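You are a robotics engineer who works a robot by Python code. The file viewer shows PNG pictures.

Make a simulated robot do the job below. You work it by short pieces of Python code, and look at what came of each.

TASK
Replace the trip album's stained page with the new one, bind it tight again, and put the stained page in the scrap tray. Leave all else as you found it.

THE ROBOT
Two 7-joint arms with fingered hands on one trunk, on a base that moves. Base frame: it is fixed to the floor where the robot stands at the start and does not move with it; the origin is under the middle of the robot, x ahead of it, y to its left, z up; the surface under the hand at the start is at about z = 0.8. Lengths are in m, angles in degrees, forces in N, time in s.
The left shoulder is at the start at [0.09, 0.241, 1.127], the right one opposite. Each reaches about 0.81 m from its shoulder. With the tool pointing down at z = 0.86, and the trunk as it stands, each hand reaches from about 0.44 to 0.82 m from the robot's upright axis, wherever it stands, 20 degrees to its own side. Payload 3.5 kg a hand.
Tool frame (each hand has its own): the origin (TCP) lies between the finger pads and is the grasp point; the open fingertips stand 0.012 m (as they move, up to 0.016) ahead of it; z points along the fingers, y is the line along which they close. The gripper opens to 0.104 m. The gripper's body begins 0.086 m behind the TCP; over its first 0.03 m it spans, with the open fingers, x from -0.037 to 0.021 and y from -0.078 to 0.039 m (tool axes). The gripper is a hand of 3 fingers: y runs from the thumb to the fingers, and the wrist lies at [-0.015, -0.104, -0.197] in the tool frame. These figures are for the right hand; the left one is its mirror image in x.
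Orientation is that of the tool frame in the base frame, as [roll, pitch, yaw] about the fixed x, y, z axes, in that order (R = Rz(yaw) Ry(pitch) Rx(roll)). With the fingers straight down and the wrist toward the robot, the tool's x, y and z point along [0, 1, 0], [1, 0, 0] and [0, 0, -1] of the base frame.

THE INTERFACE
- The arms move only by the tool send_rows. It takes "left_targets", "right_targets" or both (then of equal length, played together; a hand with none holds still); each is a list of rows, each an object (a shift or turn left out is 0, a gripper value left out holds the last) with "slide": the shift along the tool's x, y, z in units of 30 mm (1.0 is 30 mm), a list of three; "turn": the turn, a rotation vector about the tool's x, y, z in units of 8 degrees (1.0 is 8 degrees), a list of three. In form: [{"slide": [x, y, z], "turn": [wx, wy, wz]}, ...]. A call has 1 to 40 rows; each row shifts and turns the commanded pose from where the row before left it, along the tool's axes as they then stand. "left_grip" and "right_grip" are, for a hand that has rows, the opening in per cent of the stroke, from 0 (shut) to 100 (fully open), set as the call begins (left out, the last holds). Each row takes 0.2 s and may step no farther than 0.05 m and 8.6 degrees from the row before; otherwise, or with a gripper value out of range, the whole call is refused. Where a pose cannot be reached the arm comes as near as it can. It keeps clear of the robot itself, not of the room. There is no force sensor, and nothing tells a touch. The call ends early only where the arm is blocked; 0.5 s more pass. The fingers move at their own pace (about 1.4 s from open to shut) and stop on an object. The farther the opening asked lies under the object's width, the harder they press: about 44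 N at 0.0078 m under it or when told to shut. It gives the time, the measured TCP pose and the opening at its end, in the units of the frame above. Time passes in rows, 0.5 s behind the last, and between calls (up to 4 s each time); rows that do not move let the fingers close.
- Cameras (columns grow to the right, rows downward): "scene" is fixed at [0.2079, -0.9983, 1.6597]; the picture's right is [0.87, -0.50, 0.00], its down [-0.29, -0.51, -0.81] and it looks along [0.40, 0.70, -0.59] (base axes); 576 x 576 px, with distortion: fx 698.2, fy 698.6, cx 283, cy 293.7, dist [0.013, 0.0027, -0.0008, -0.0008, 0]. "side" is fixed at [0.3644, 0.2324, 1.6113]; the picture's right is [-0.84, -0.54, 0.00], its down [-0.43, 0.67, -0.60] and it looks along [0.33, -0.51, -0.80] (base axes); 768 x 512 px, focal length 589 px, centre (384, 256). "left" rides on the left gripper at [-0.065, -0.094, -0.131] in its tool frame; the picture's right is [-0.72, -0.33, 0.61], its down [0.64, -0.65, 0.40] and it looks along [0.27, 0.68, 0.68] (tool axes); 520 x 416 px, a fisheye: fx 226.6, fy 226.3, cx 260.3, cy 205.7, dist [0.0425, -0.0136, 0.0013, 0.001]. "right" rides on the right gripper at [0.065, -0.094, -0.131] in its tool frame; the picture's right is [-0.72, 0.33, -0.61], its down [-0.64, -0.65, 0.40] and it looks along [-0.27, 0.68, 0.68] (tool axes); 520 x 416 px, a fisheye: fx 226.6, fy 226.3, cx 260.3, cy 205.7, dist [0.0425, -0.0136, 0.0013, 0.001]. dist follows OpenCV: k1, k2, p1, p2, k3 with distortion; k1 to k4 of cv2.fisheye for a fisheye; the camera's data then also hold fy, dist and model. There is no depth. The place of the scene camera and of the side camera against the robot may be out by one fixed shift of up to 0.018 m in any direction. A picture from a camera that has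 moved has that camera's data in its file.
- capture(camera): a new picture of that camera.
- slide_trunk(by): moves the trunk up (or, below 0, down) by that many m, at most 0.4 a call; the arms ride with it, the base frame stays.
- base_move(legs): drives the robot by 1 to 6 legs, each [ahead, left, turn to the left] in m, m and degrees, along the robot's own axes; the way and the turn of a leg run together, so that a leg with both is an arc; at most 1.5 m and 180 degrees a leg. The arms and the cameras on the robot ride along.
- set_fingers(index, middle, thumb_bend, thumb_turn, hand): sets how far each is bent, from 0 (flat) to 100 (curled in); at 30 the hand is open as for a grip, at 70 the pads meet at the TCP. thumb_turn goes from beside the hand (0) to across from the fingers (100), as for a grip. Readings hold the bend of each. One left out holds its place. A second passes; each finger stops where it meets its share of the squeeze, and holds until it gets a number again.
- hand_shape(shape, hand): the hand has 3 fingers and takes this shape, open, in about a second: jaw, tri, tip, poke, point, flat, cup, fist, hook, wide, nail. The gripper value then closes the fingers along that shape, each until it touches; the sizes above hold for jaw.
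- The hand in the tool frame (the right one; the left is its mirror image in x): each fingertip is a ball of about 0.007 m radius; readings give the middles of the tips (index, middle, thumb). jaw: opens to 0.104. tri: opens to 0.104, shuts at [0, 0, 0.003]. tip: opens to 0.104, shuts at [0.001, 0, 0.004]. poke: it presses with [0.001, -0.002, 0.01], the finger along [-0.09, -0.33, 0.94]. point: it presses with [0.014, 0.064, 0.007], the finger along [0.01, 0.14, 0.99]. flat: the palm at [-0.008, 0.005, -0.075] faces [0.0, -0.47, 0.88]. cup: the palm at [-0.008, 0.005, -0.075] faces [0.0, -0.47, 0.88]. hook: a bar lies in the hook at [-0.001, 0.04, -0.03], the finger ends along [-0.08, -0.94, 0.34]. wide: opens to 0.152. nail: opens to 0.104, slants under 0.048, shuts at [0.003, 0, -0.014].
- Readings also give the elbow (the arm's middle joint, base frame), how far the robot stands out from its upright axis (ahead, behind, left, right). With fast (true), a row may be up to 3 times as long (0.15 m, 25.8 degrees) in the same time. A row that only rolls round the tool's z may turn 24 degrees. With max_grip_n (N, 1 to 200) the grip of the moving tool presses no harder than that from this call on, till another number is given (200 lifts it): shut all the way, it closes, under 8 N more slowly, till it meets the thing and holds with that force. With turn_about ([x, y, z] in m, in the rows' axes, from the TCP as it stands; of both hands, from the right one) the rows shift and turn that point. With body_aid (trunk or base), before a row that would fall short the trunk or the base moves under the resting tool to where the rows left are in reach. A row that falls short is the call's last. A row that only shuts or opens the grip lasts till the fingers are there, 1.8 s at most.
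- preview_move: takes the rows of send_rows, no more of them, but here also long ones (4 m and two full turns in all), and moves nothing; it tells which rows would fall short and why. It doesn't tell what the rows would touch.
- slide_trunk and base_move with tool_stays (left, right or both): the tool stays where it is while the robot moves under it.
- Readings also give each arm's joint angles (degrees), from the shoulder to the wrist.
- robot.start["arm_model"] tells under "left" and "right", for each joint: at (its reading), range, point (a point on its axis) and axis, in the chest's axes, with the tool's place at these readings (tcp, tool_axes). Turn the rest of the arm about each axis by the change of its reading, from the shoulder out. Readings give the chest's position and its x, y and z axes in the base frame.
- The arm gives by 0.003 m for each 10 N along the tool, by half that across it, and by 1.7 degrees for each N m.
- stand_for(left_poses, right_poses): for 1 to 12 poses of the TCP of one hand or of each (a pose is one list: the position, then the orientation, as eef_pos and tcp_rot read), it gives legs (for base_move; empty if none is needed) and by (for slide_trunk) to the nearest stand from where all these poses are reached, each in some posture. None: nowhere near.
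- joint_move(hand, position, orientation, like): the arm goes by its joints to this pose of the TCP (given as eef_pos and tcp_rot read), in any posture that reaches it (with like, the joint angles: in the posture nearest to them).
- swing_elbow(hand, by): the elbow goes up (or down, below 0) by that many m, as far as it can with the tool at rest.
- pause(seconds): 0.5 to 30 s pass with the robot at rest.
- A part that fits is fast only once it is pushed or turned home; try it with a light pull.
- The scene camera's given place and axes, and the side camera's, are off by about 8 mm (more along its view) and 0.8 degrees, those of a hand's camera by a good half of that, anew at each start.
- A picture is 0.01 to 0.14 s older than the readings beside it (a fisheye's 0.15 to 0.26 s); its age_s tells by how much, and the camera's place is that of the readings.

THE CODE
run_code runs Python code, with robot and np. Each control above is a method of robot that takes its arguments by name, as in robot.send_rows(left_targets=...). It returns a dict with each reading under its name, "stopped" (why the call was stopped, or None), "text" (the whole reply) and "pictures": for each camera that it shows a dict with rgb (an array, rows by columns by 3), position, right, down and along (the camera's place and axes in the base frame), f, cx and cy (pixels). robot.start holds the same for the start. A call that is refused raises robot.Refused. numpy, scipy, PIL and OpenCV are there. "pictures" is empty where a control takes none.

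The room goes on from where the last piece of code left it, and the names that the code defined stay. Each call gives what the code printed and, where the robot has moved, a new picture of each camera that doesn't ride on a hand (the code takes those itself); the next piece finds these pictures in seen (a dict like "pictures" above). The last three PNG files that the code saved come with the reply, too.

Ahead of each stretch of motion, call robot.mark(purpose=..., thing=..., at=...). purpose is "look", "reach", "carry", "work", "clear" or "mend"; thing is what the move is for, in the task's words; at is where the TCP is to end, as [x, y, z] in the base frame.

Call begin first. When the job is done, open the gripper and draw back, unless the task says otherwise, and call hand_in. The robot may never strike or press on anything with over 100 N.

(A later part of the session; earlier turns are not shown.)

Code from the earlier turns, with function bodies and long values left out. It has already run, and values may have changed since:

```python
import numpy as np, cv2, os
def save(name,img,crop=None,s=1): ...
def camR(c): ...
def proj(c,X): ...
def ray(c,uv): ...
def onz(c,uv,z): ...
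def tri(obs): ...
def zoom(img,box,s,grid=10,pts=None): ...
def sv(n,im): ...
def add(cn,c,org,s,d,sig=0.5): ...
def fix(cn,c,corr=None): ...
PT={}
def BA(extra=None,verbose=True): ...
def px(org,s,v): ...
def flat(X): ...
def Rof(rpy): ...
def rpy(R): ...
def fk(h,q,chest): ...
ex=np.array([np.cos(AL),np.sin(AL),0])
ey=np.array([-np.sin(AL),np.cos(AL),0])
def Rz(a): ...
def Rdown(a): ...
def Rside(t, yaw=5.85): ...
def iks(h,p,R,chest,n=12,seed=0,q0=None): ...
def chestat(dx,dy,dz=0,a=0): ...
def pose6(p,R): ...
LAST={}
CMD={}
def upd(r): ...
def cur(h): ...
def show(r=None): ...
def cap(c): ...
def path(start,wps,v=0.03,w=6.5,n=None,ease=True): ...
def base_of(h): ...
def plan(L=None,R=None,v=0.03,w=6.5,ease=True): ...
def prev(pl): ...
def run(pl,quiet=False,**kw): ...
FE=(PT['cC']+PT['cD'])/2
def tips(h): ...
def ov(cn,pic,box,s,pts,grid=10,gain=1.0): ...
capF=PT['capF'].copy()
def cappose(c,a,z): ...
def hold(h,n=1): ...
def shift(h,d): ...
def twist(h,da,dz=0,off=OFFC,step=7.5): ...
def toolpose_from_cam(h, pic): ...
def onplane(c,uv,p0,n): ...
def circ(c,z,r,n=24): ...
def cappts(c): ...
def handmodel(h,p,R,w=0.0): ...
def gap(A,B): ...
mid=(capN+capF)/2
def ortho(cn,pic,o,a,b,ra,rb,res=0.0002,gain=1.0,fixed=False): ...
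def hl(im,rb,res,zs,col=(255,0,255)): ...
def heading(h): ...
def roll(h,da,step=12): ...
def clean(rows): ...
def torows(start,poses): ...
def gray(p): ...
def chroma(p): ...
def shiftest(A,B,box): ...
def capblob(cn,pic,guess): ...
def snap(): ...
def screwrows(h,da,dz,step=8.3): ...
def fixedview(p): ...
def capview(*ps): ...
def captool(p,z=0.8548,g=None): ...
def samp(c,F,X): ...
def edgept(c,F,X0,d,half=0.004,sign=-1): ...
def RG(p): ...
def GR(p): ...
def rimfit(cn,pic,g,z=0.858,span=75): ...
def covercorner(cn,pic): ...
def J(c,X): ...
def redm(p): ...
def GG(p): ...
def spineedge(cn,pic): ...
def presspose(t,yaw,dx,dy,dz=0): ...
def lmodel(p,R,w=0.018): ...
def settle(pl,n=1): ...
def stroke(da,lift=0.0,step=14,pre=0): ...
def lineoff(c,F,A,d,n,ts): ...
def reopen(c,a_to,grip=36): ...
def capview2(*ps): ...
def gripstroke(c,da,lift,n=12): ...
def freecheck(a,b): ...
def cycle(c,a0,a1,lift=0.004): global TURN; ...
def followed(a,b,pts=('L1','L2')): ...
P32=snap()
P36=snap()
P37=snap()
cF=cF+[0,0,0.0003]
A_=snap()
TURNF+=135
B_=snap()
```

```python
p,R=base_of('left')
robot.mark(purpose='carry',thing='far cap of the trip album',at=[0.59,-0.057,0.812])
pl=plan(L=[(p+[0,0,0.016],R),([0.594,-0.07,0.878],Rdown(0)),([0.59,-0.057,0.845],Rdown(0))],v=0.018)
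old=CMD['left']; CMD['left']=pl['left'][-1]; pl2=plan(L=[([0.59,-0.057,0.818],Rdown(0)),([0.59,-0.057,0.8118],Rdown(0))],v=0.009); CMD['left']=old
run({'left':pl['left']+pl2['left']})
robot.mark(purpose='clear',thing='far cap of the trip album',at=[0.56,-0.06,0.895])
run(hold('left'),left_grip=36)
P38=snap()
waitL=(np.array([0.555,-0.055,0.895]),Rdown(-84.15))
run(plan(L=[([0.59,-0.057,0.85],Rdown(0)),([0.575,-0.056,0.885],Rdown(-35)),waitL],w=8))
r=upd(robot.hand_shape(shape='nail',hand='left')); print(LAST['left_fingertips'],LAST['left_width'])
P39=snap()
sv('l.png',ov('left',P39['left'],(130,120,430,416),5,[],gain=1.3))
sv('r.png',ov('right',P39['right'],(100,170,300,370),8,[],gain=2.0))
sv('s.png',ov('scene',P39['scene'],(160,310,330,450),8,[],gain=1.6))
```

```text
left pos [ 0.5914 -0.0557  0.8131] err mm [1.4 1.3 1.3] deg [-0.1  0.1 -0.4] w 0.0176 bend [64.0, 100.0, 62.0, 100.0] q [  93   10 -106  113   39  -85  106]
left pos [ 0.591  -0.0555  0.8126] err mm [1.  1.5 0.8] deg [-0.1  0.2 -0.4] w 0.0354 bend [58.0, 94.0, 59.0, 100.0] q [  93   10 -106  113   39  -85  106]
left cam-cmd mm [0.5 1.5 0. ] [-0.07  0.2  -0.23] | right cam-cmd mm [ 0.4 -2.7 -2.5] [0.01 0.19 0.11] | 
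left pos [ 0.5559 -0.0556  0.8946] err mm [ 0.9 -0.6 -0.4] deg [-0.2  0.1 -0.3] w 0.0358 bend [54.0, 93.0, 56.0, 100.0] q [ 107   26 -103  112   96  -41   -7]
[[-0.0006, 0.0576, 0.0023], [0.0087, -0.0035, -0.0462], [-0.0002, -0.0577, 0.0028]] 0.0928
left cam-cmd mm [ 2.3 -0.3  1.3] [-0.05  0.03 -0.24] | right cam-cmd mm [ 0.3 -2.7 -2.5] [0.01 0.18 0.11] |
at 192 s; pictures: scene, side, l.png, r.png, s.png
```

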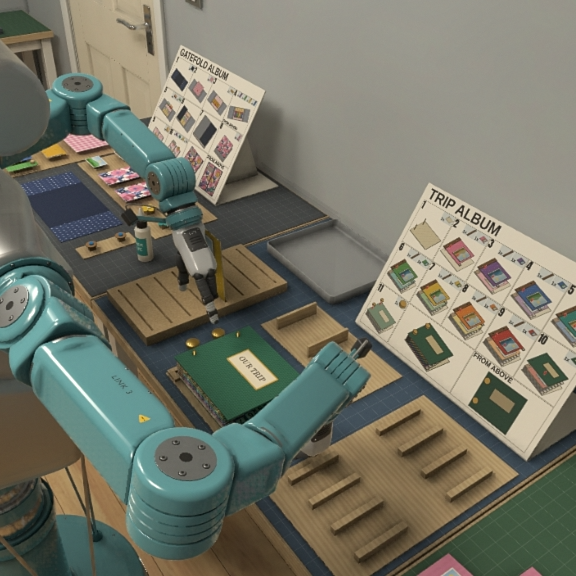

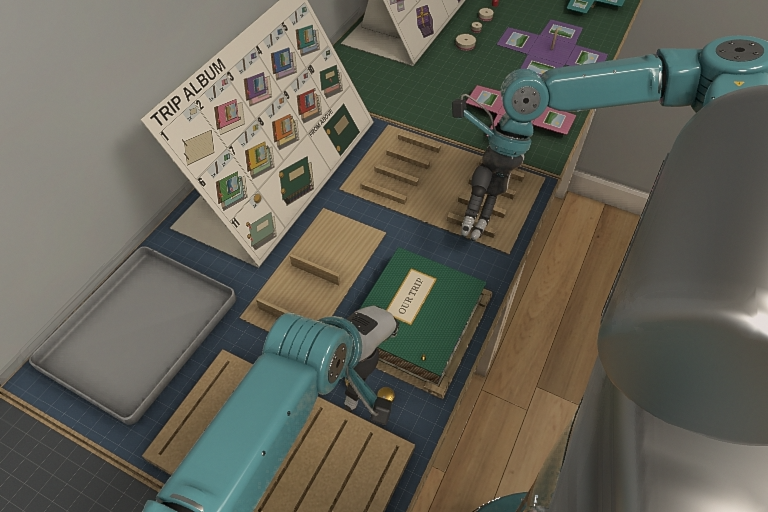

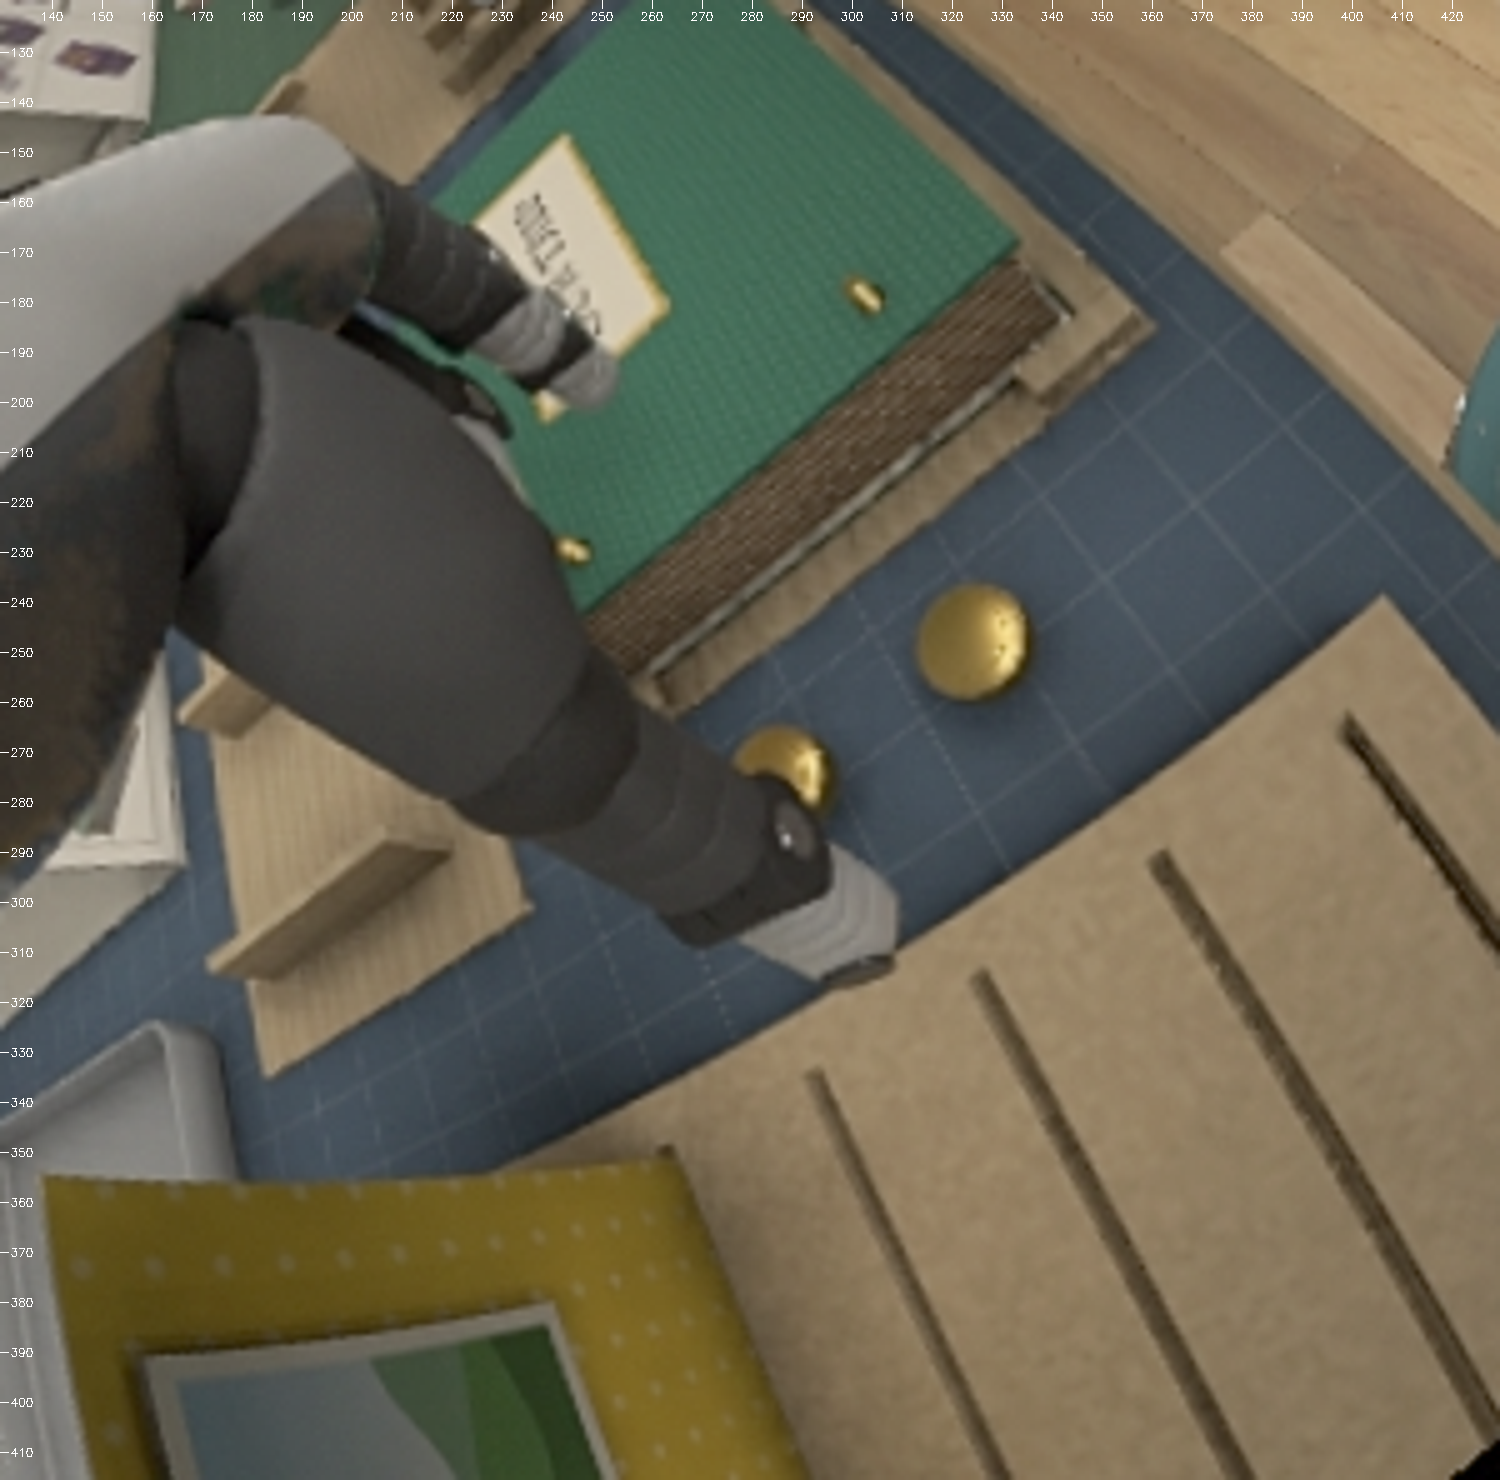

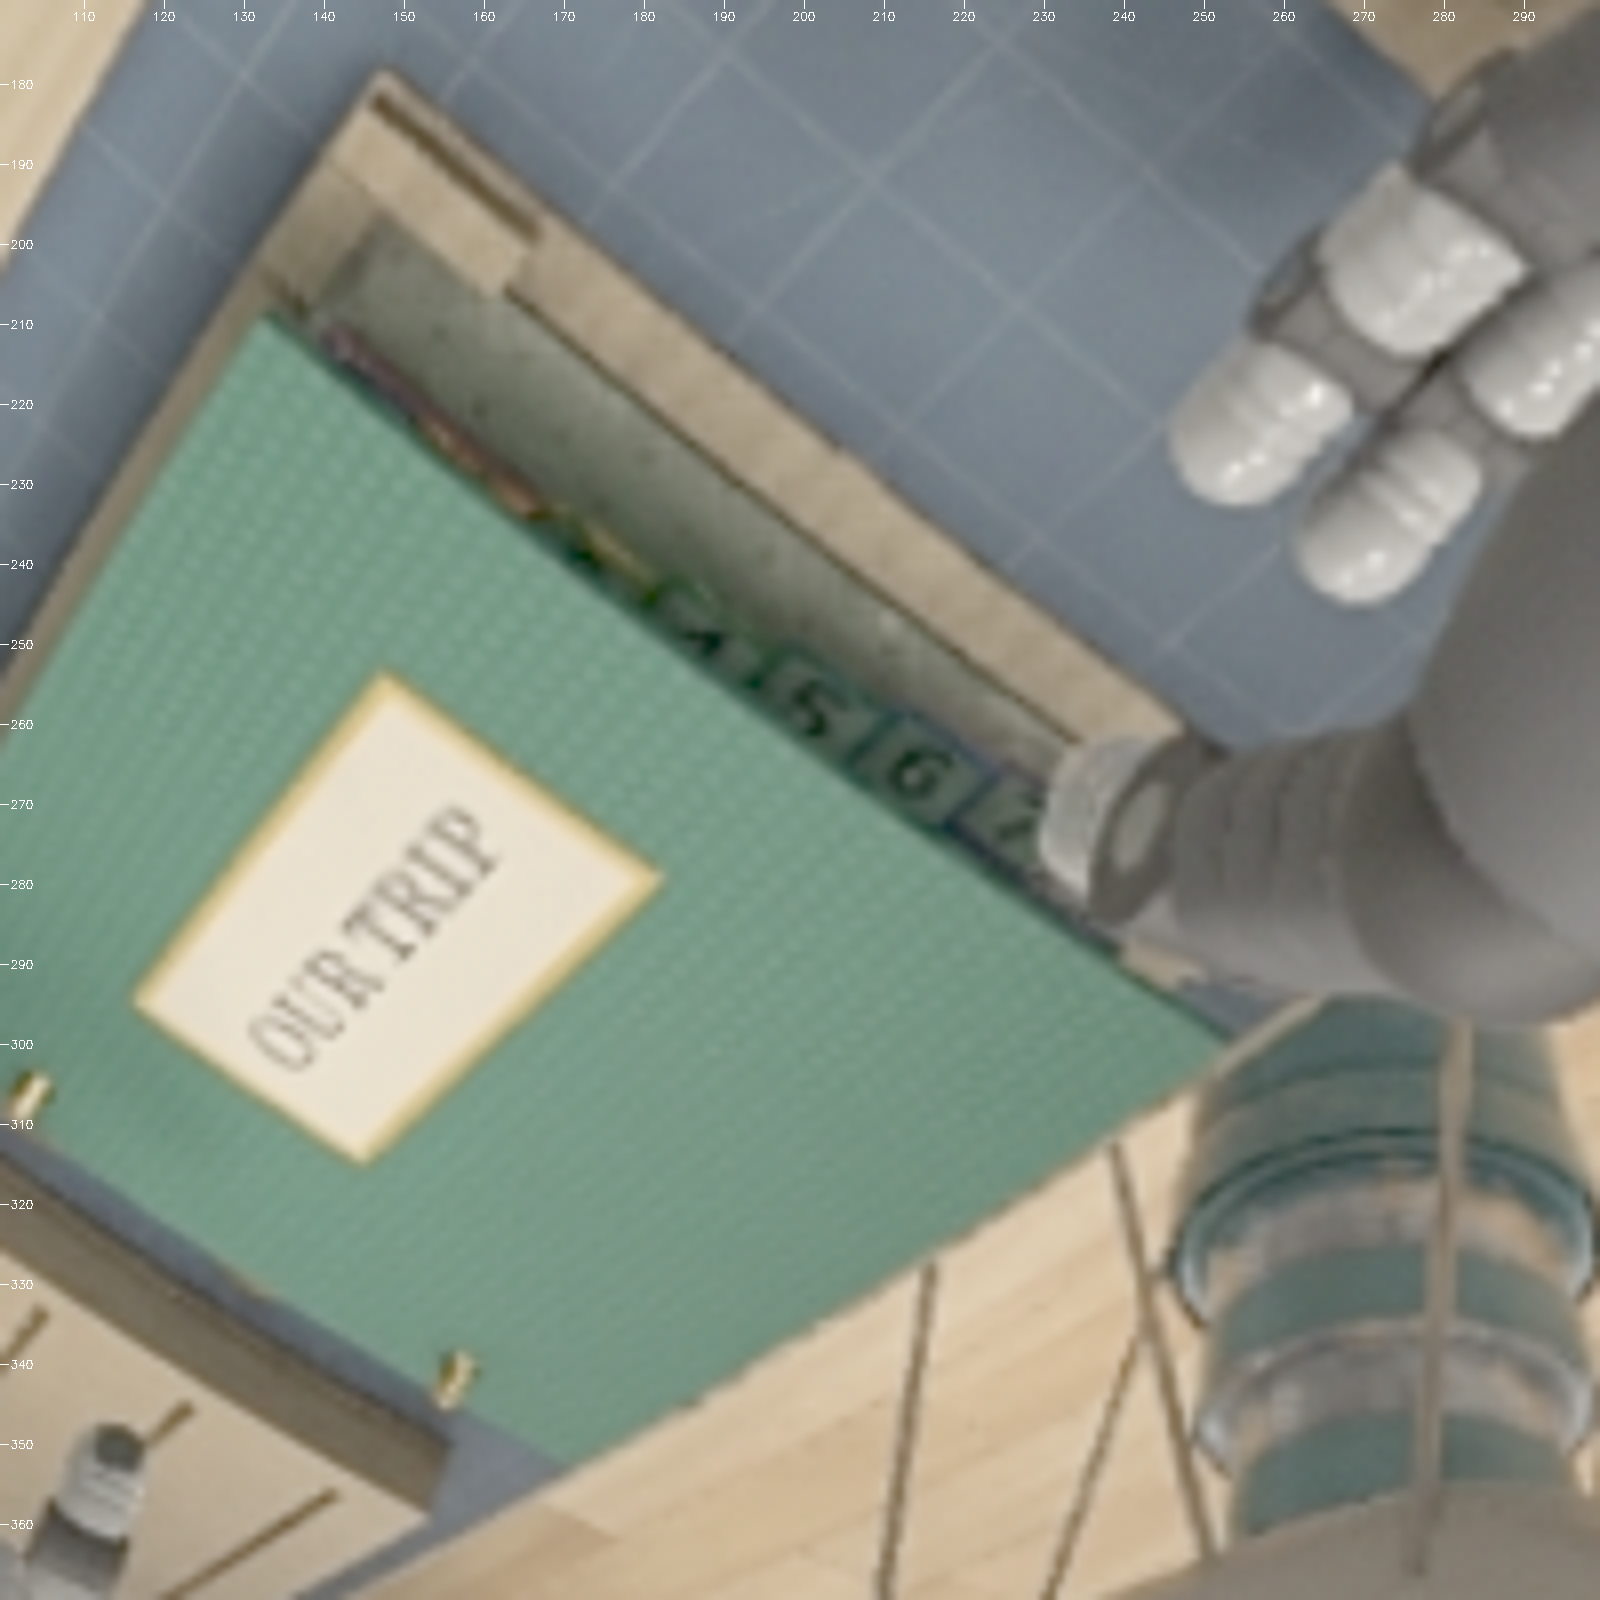

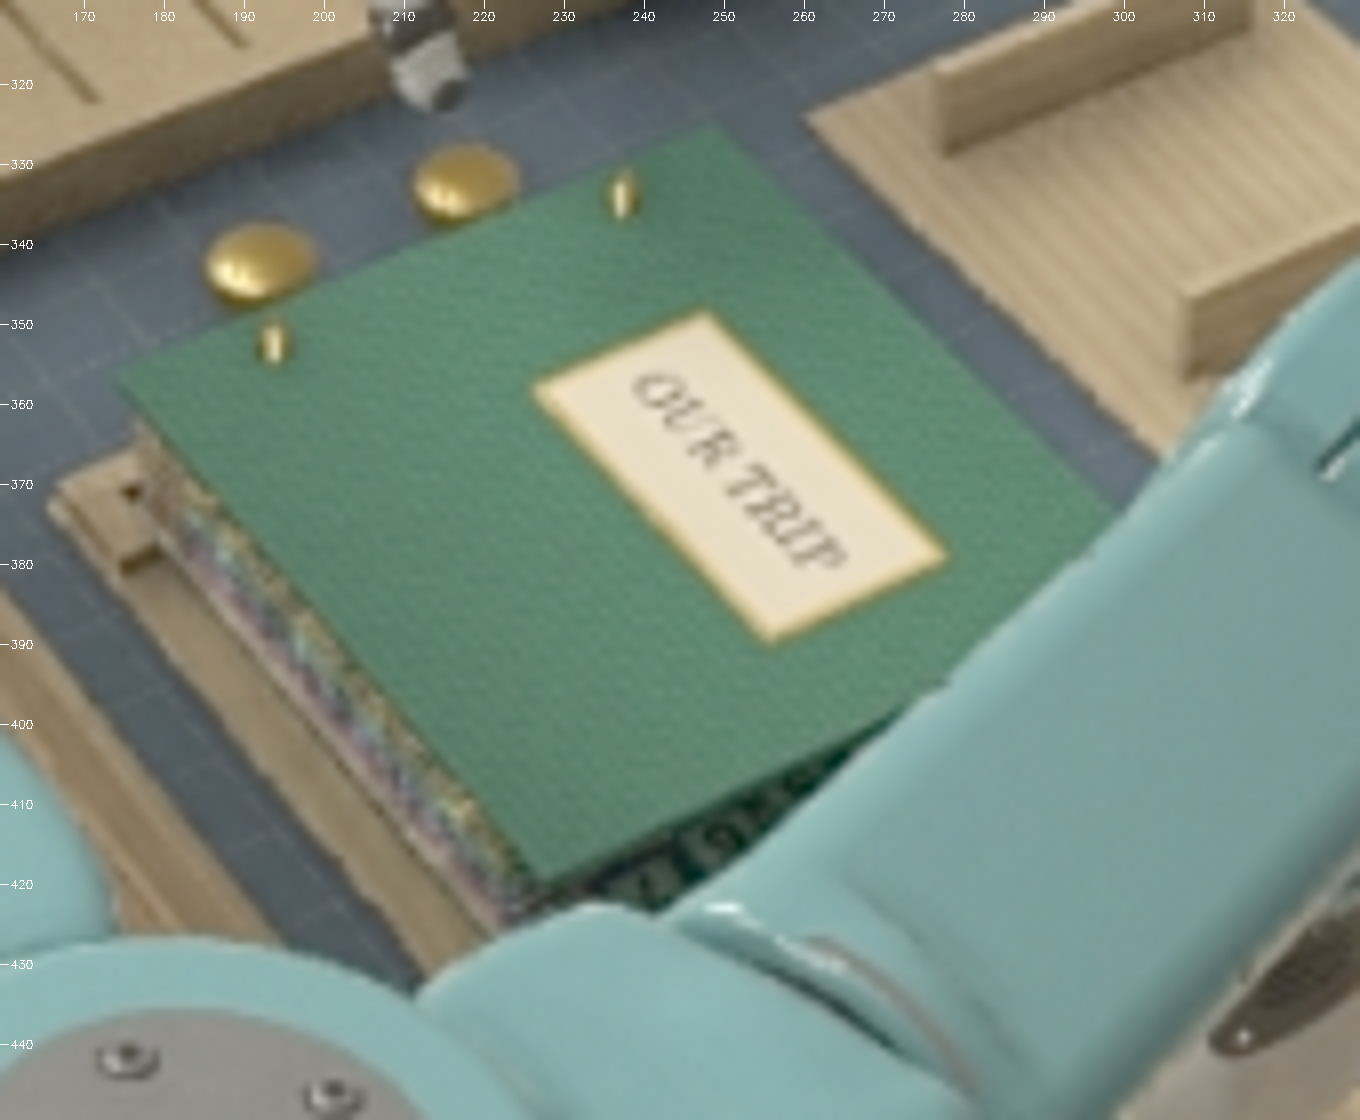

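```python
P40=snap()
import inspect
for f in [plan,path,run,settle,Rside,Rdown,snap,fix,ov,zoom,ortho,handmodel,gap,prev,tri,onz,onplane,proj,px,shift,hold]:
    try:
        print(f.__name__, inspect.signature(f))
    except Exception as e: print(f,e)
print(CMD)
print(PT.keys())
sv('a',P40['scene']['rgb']); sv('b',P40['side']['rgb']); sv('c',P40['right']['rgb'])
```

```text
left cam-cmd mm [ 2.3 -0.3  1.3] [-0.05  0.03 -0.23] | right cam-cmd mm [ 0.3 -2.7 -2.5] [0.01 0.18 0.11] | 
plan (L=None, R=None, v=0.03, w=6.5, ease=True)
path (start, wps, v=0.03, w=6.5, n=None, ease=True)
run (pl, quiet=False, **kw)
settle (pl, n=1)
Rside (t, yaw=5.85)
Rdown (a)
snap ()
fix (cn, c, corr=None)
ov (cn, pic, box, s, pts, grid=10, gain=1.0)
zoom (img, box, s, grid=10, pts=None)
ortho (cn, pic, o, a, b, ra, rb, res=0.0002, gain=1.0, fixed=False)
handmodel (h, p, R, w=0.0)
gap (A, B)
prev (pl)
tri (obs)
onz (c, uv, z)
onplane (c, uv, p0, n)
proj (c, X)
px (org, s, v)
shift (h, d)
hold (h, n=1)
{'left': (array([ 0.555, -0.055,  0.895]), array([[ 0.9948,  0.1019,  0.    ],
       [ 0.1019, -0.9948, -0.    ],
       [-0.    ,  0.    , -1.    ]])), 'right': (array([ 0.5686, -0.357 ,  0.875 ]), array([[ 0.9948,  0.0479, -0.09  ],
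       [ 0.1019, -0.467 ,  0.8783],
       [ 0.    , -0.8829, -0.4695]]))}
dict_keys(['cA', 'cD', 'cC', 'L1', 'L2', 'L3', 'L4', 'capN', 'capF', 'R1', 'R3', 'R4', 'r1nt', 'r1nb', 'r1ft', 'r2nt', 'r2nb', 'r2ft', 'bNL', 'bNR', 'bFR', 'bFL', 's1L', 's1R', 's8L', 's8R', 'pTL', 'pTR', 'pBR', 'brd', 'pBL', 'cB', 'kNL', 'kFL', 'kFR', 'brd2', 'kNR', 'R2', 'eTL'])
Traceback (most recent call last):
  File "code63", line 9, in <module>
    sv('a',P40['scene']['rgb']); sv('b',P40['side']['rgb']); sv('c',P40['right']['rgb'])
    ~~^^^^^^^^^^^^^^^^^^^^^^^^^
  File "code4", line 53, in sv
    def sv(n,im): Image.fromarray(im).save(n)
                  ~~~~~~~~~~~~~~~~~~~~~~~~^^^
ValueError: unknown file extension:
at 194 s; pictures: none, as the robot has not moved
```

```python
sv('a.png',P40['scene']['rgb']); sv('b.png',P40['side']['rgb']); sv('c.png',P40['right']['rgb'])
for k,v in PT.items(): print(k,np.round(v,4))
print(FE,mid)
```

```text
cA [ 0.4817 -0.1172  0.8434]
cD [ 0.5005 -0.2995  0.843 ]
cC [ 0.6557 -0.2842  0.8433]
L1 [ 0.5602 -0.1661  0.8447]
L2 [ 0.6057 -0.1612  0.8446]
L3 [ 0.6152 -0.2568  0.8444]
L4 [ 0.5701 -0.2616  0.8448]
capN [ 0.5163 -0.1281  0.8552]
capF [ 0.6063 -0.1189  0.8546]
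R1 [ 0.6812 -0.0628  0.8012]
R3 [ 0.8377 -0.3144  0.8013]
R4 [ 0.7084 -0.3279  0.8014]
r1nt [ 0.702  -0.0912  0.8276]
r1nb [ 0.7046 -0.0912  0.8019]
r1ft [ 0.7949 -0.0795  0.8259]
r2nt [ 0.7129 -0.1894  0.8241]
r2nb [ 0.7148 -0.1896  0.8013]
r2ft [ 0.8057 -0.1784  0.8261]
bNL [0.4449 0.1606 0.8217]
bNR [ 0.4648 -0.0195  0.8214]
bFR [0.7828 0.0135 0.821 ]
bFL [0.7648 0.1934 0.8215]
s1L [0.466  0.1503 0.8217]
s1R [ 0.4828 -0.0044  0.8225]
s8L [0.746  0.1794 0.8216]
s8R [0.7617 0.0246 0.8211]
pTL [0.6215 0.164  0.9631]
pTR [0.6369 0.0148 0.9632]
pBR [0.6418 0.0126 0.8211]
brd [ 0.8498 -0.1432  0.8023]
pBL [0.6241 0.1651 0.8261]
cB [ 0.637  -0.101   0.8433]
kNL [ 0.5027 -0.4049  0.8014]
kFL [ 0.8414 -0.37    0.8008]
kFR [ 0.8636 -0.5771  0.8013]
brd2 [ 0.8918 -0.5657  0.8039]
kNR [ 0.5244 -0.61    0.8057]
R2 [ 0.8049 -0.0468  0.8104]
eTL [ 1.0009 -0.128   1.0634]
[ 0.5819 -0.2903  0.8424] [ 0.5613 -0.1235  0.8432]
at 194 s; pictures: a.png, b.png, c.png
```

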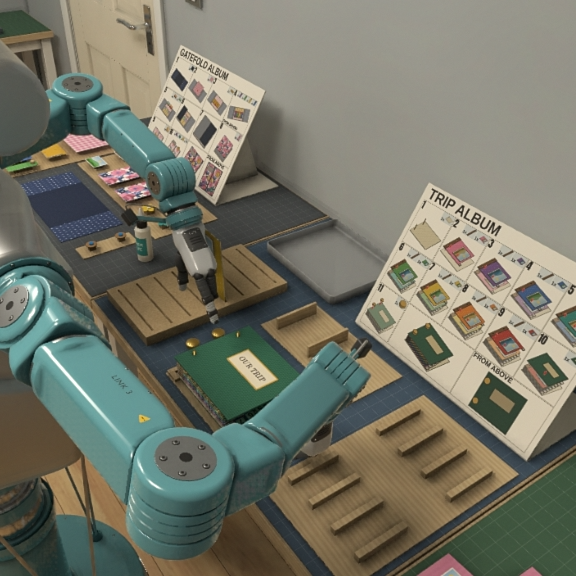

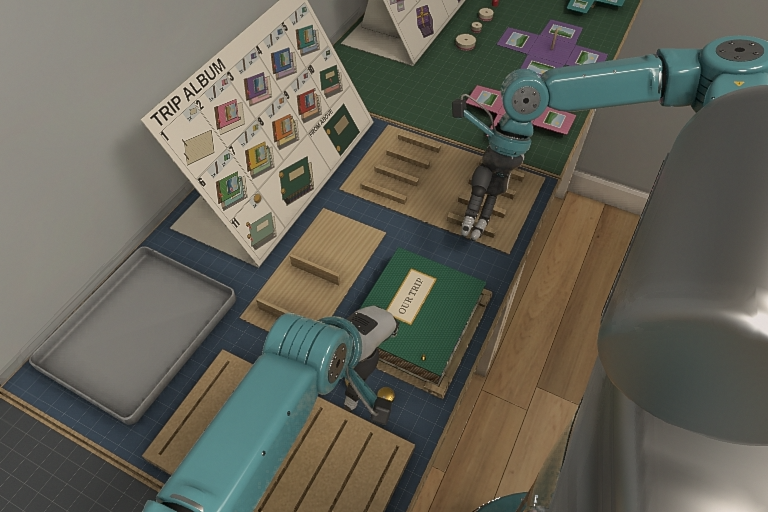

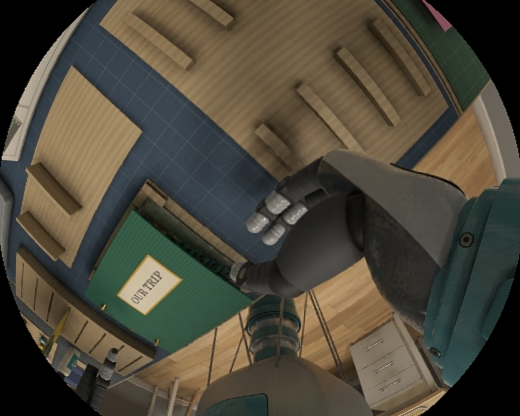

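```python
import inspect
sv('a.png',zoom(P40['right']['rgb'],(110,170,310,320),5))
sv('b.png',zoom(P40['scene']['rgb'],(160,310,330,450),6))
sv('c.png',zoom(P40['scene']['rgb'],(350,175,576,450),4,grid=50))
```

```text
at 194 s; pictures: a.png, b.png, c.png
```

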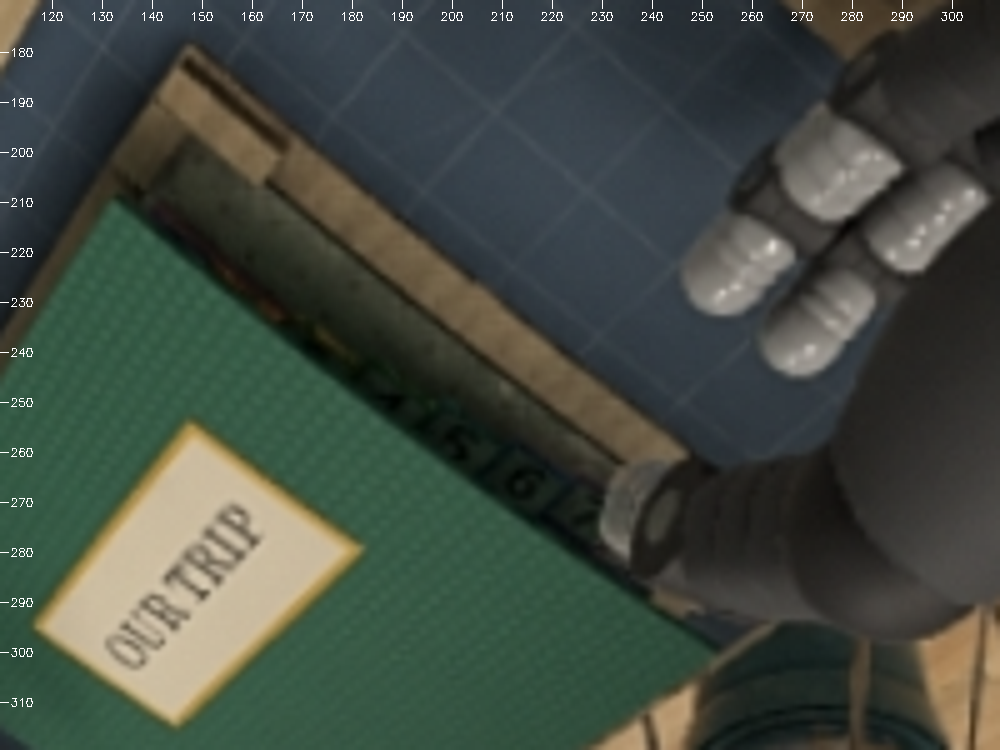

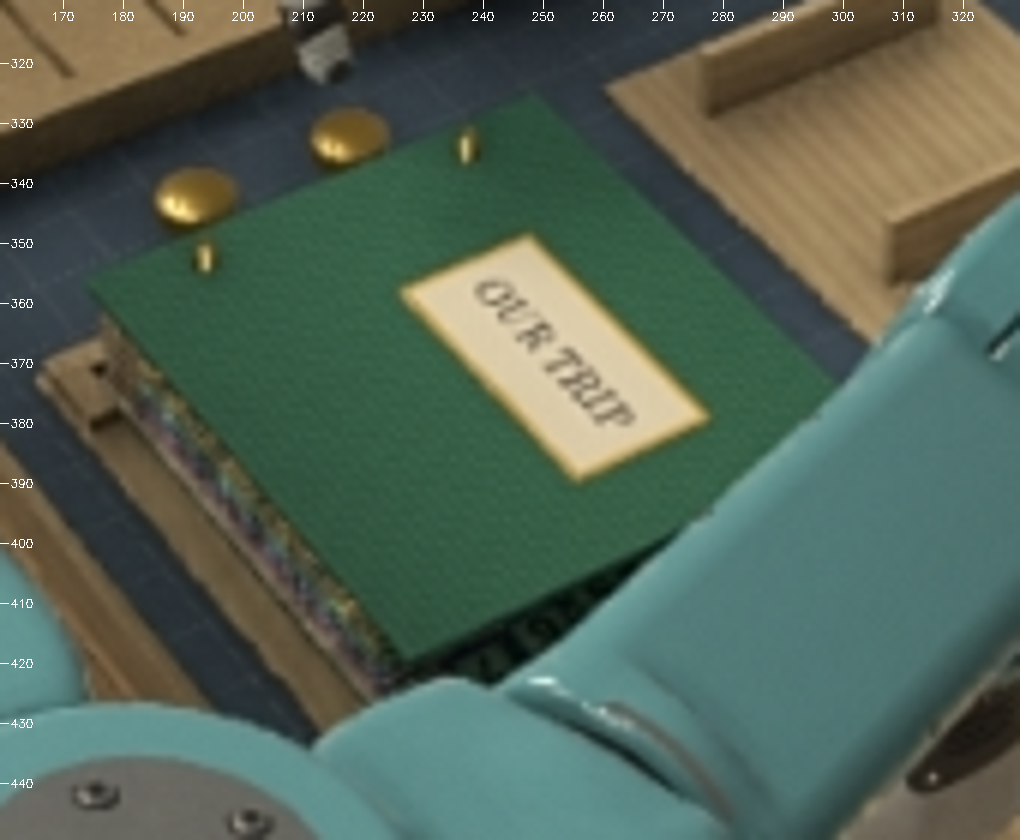

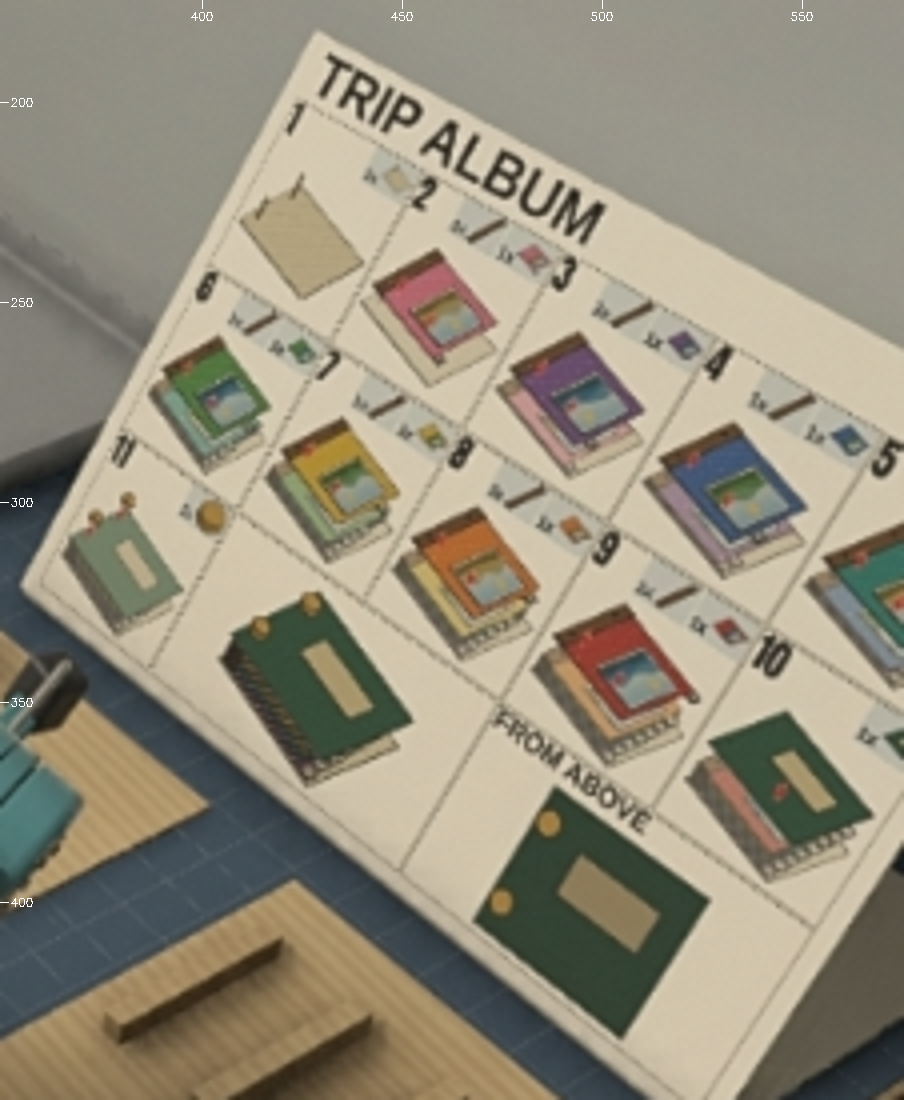

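```python
F0=mid-0.1685*ey; F0[2]=0
def Q(o,a,b,z,t,yaw=5.85):
    p=o+a*ex+b*ey; return (np.array([p[0],p[1],z]),Rside(t,yaw))
def abz(X,o=None):
    o=F0 if o is None else o
    X=np.atleast_2d(X); return np.round(np.c_[(X-o)@ex*1000,(X-o)@ey*1000,X[:,2]*1000],1)
print(abz([PT[k] for k in('cA','cB','cC','cD','capN','capF','r1nt','r1ft','r2nt','r2ft')]))
print(tips('right'),LAST['right_width'],LAST['right_bend'])
im=ortho('right',P40['right'],F0+np.array([0,0,0.824]),ex,ey,(-0.1,0.1),(-0.04,0.05),0.0002,2.2)
sv('a.png',im)
sv('b.png',zoom(P40['left']['rgb'],(0,0,520,416),2,grid=50))
pl=plan(R=[Q(F0,-0.018,-0.022,0.847,18),Q(F0,-0.018,0.008,0.846,15),Q(F0,-0.018,0.013,0.858,6),Q(F0,-0.018,0.013,0.885,0),Q(F0,0.17,0.06,0.88,0),Q(F0,0.17,0.06,0.846,8),Q(F0,0.17,0.06,0.831,32)])
r=prev(pl)
```

```text
[[-78.5 182.8 843.4]
 [ 77.6 183.2 843.3]
 [ 77.6  -1.  843.3]
 [-78.4  -0.4 843. ]
 [-45.2 168.5 855.2]
 [ 45.2 168.5 854.6]
 [143.2 186.3 827.6]
 [236.9 188.5 825.9]
 [144.1  87.5 824.1]
 [237.6  89.  826.1]]
[[ 0.5765 -0.3635  0.8529]
 [ 0.5579 -0.3655  0.8543]
 [ 0.5681 -0.3437  0.8933]] 0.0291 [59.0, 58.0, 58.0, 100.0]
19 rows: every row is in reach
right fingertips at the last pose, as now bent (base frame): [[0.747, -0.222, 0.811], [0.73, -0.223, 0.811], [0.738, -0.2, 0.849]]
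at 196 s; pictures: scene, side, a.png, b.png
```

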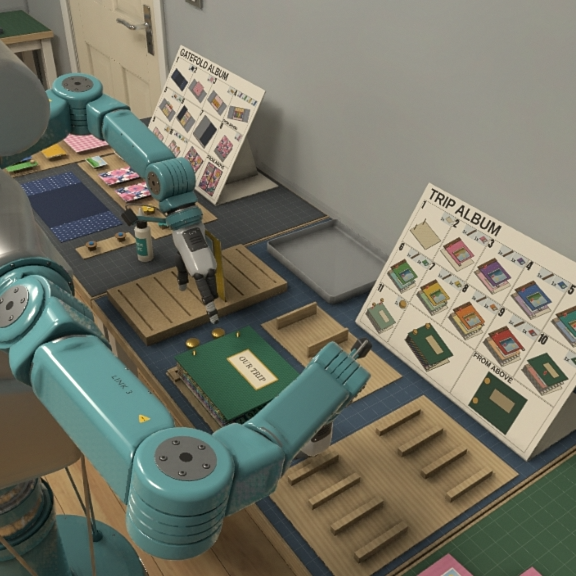

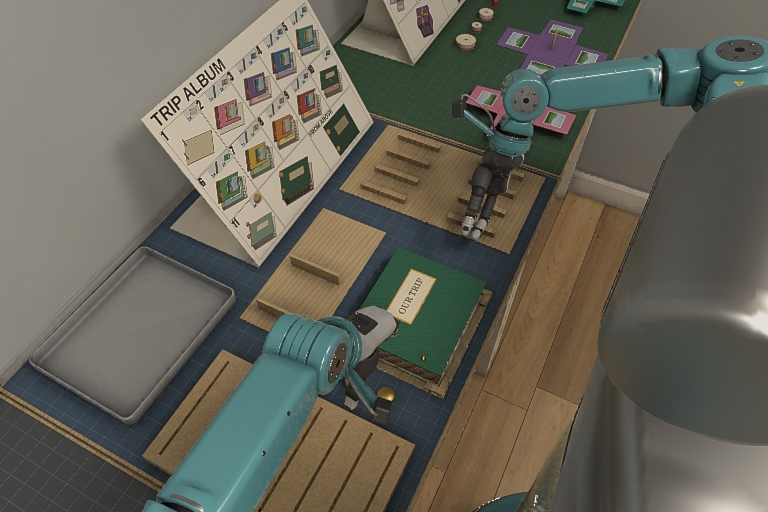

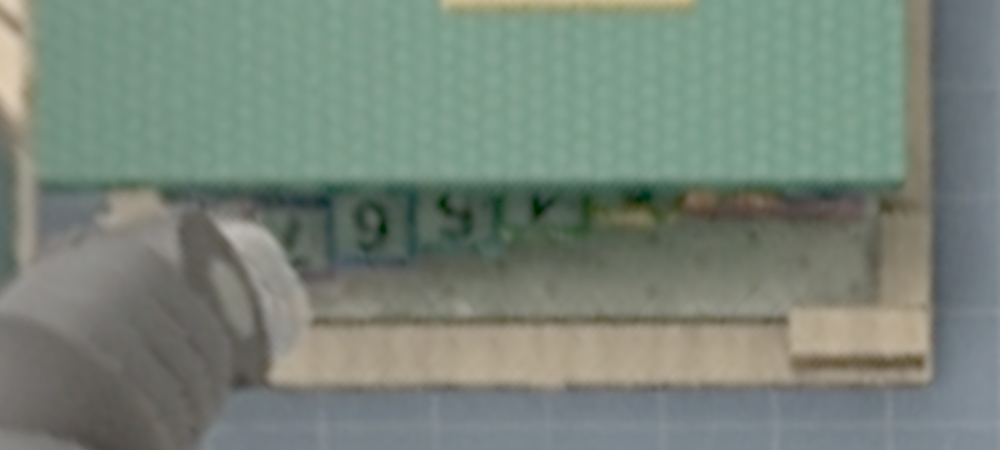

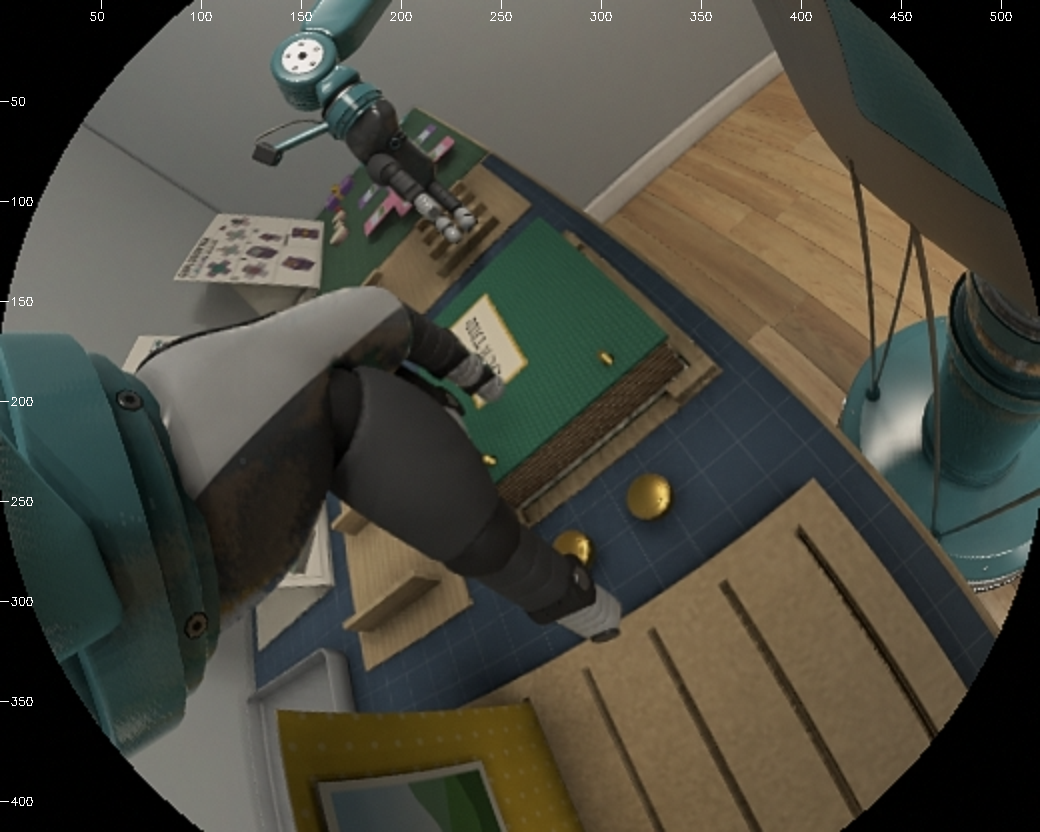

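```python
g=Q(F0,-0.019,0.008,0.8465,15)
robot.mark(purpose='reach',thing='album cover',at=g[0].tolist())
pl=plan(R=[Q(F0,-0.019,-0.026,0.850,18),Q(F0,-0.019,-0.008,0.8468,15.5),g],v=0.014,w=5)
r=run(settle(pl,1),right_grip=14,max_grip_n=30)
P41=snap()
print(abz(P41['tips']['right']))
sv('a.png',zoom(P41['right']['rgb'],(170,150,370,310),5))
sv('b.png',zoom(P41['side']['rgb'],(380,190,520,310),7))
sv('c.png',zoom(P41['scene']['rgb'],(160,310,330,450),6))
```

```text
right pos [ 0.5581 -0.2856  0.8462] err mm [-0.6 -0.5 -0.3] deg [-0.2  0.2 -0. ] w 0.0145 bend [64.0, 64.0, 65.0, 100.0] q [-52  99  34 116 124 -47  99]
left cam-cmd mm [ 2.2 -0.3  1.2] [-0.05  0.02 -0.24] | right cam-cmd mm [-1.1 -1.  -0.3] [-0.24  0.27  0.06] | 
[[-539.1  361.9    4.6]
 [-554.9  365.     3.7]
 [-547.3  333.2    3.5]]
at 198 s; pictures: scene, side, a.png, b.png, c.png
```

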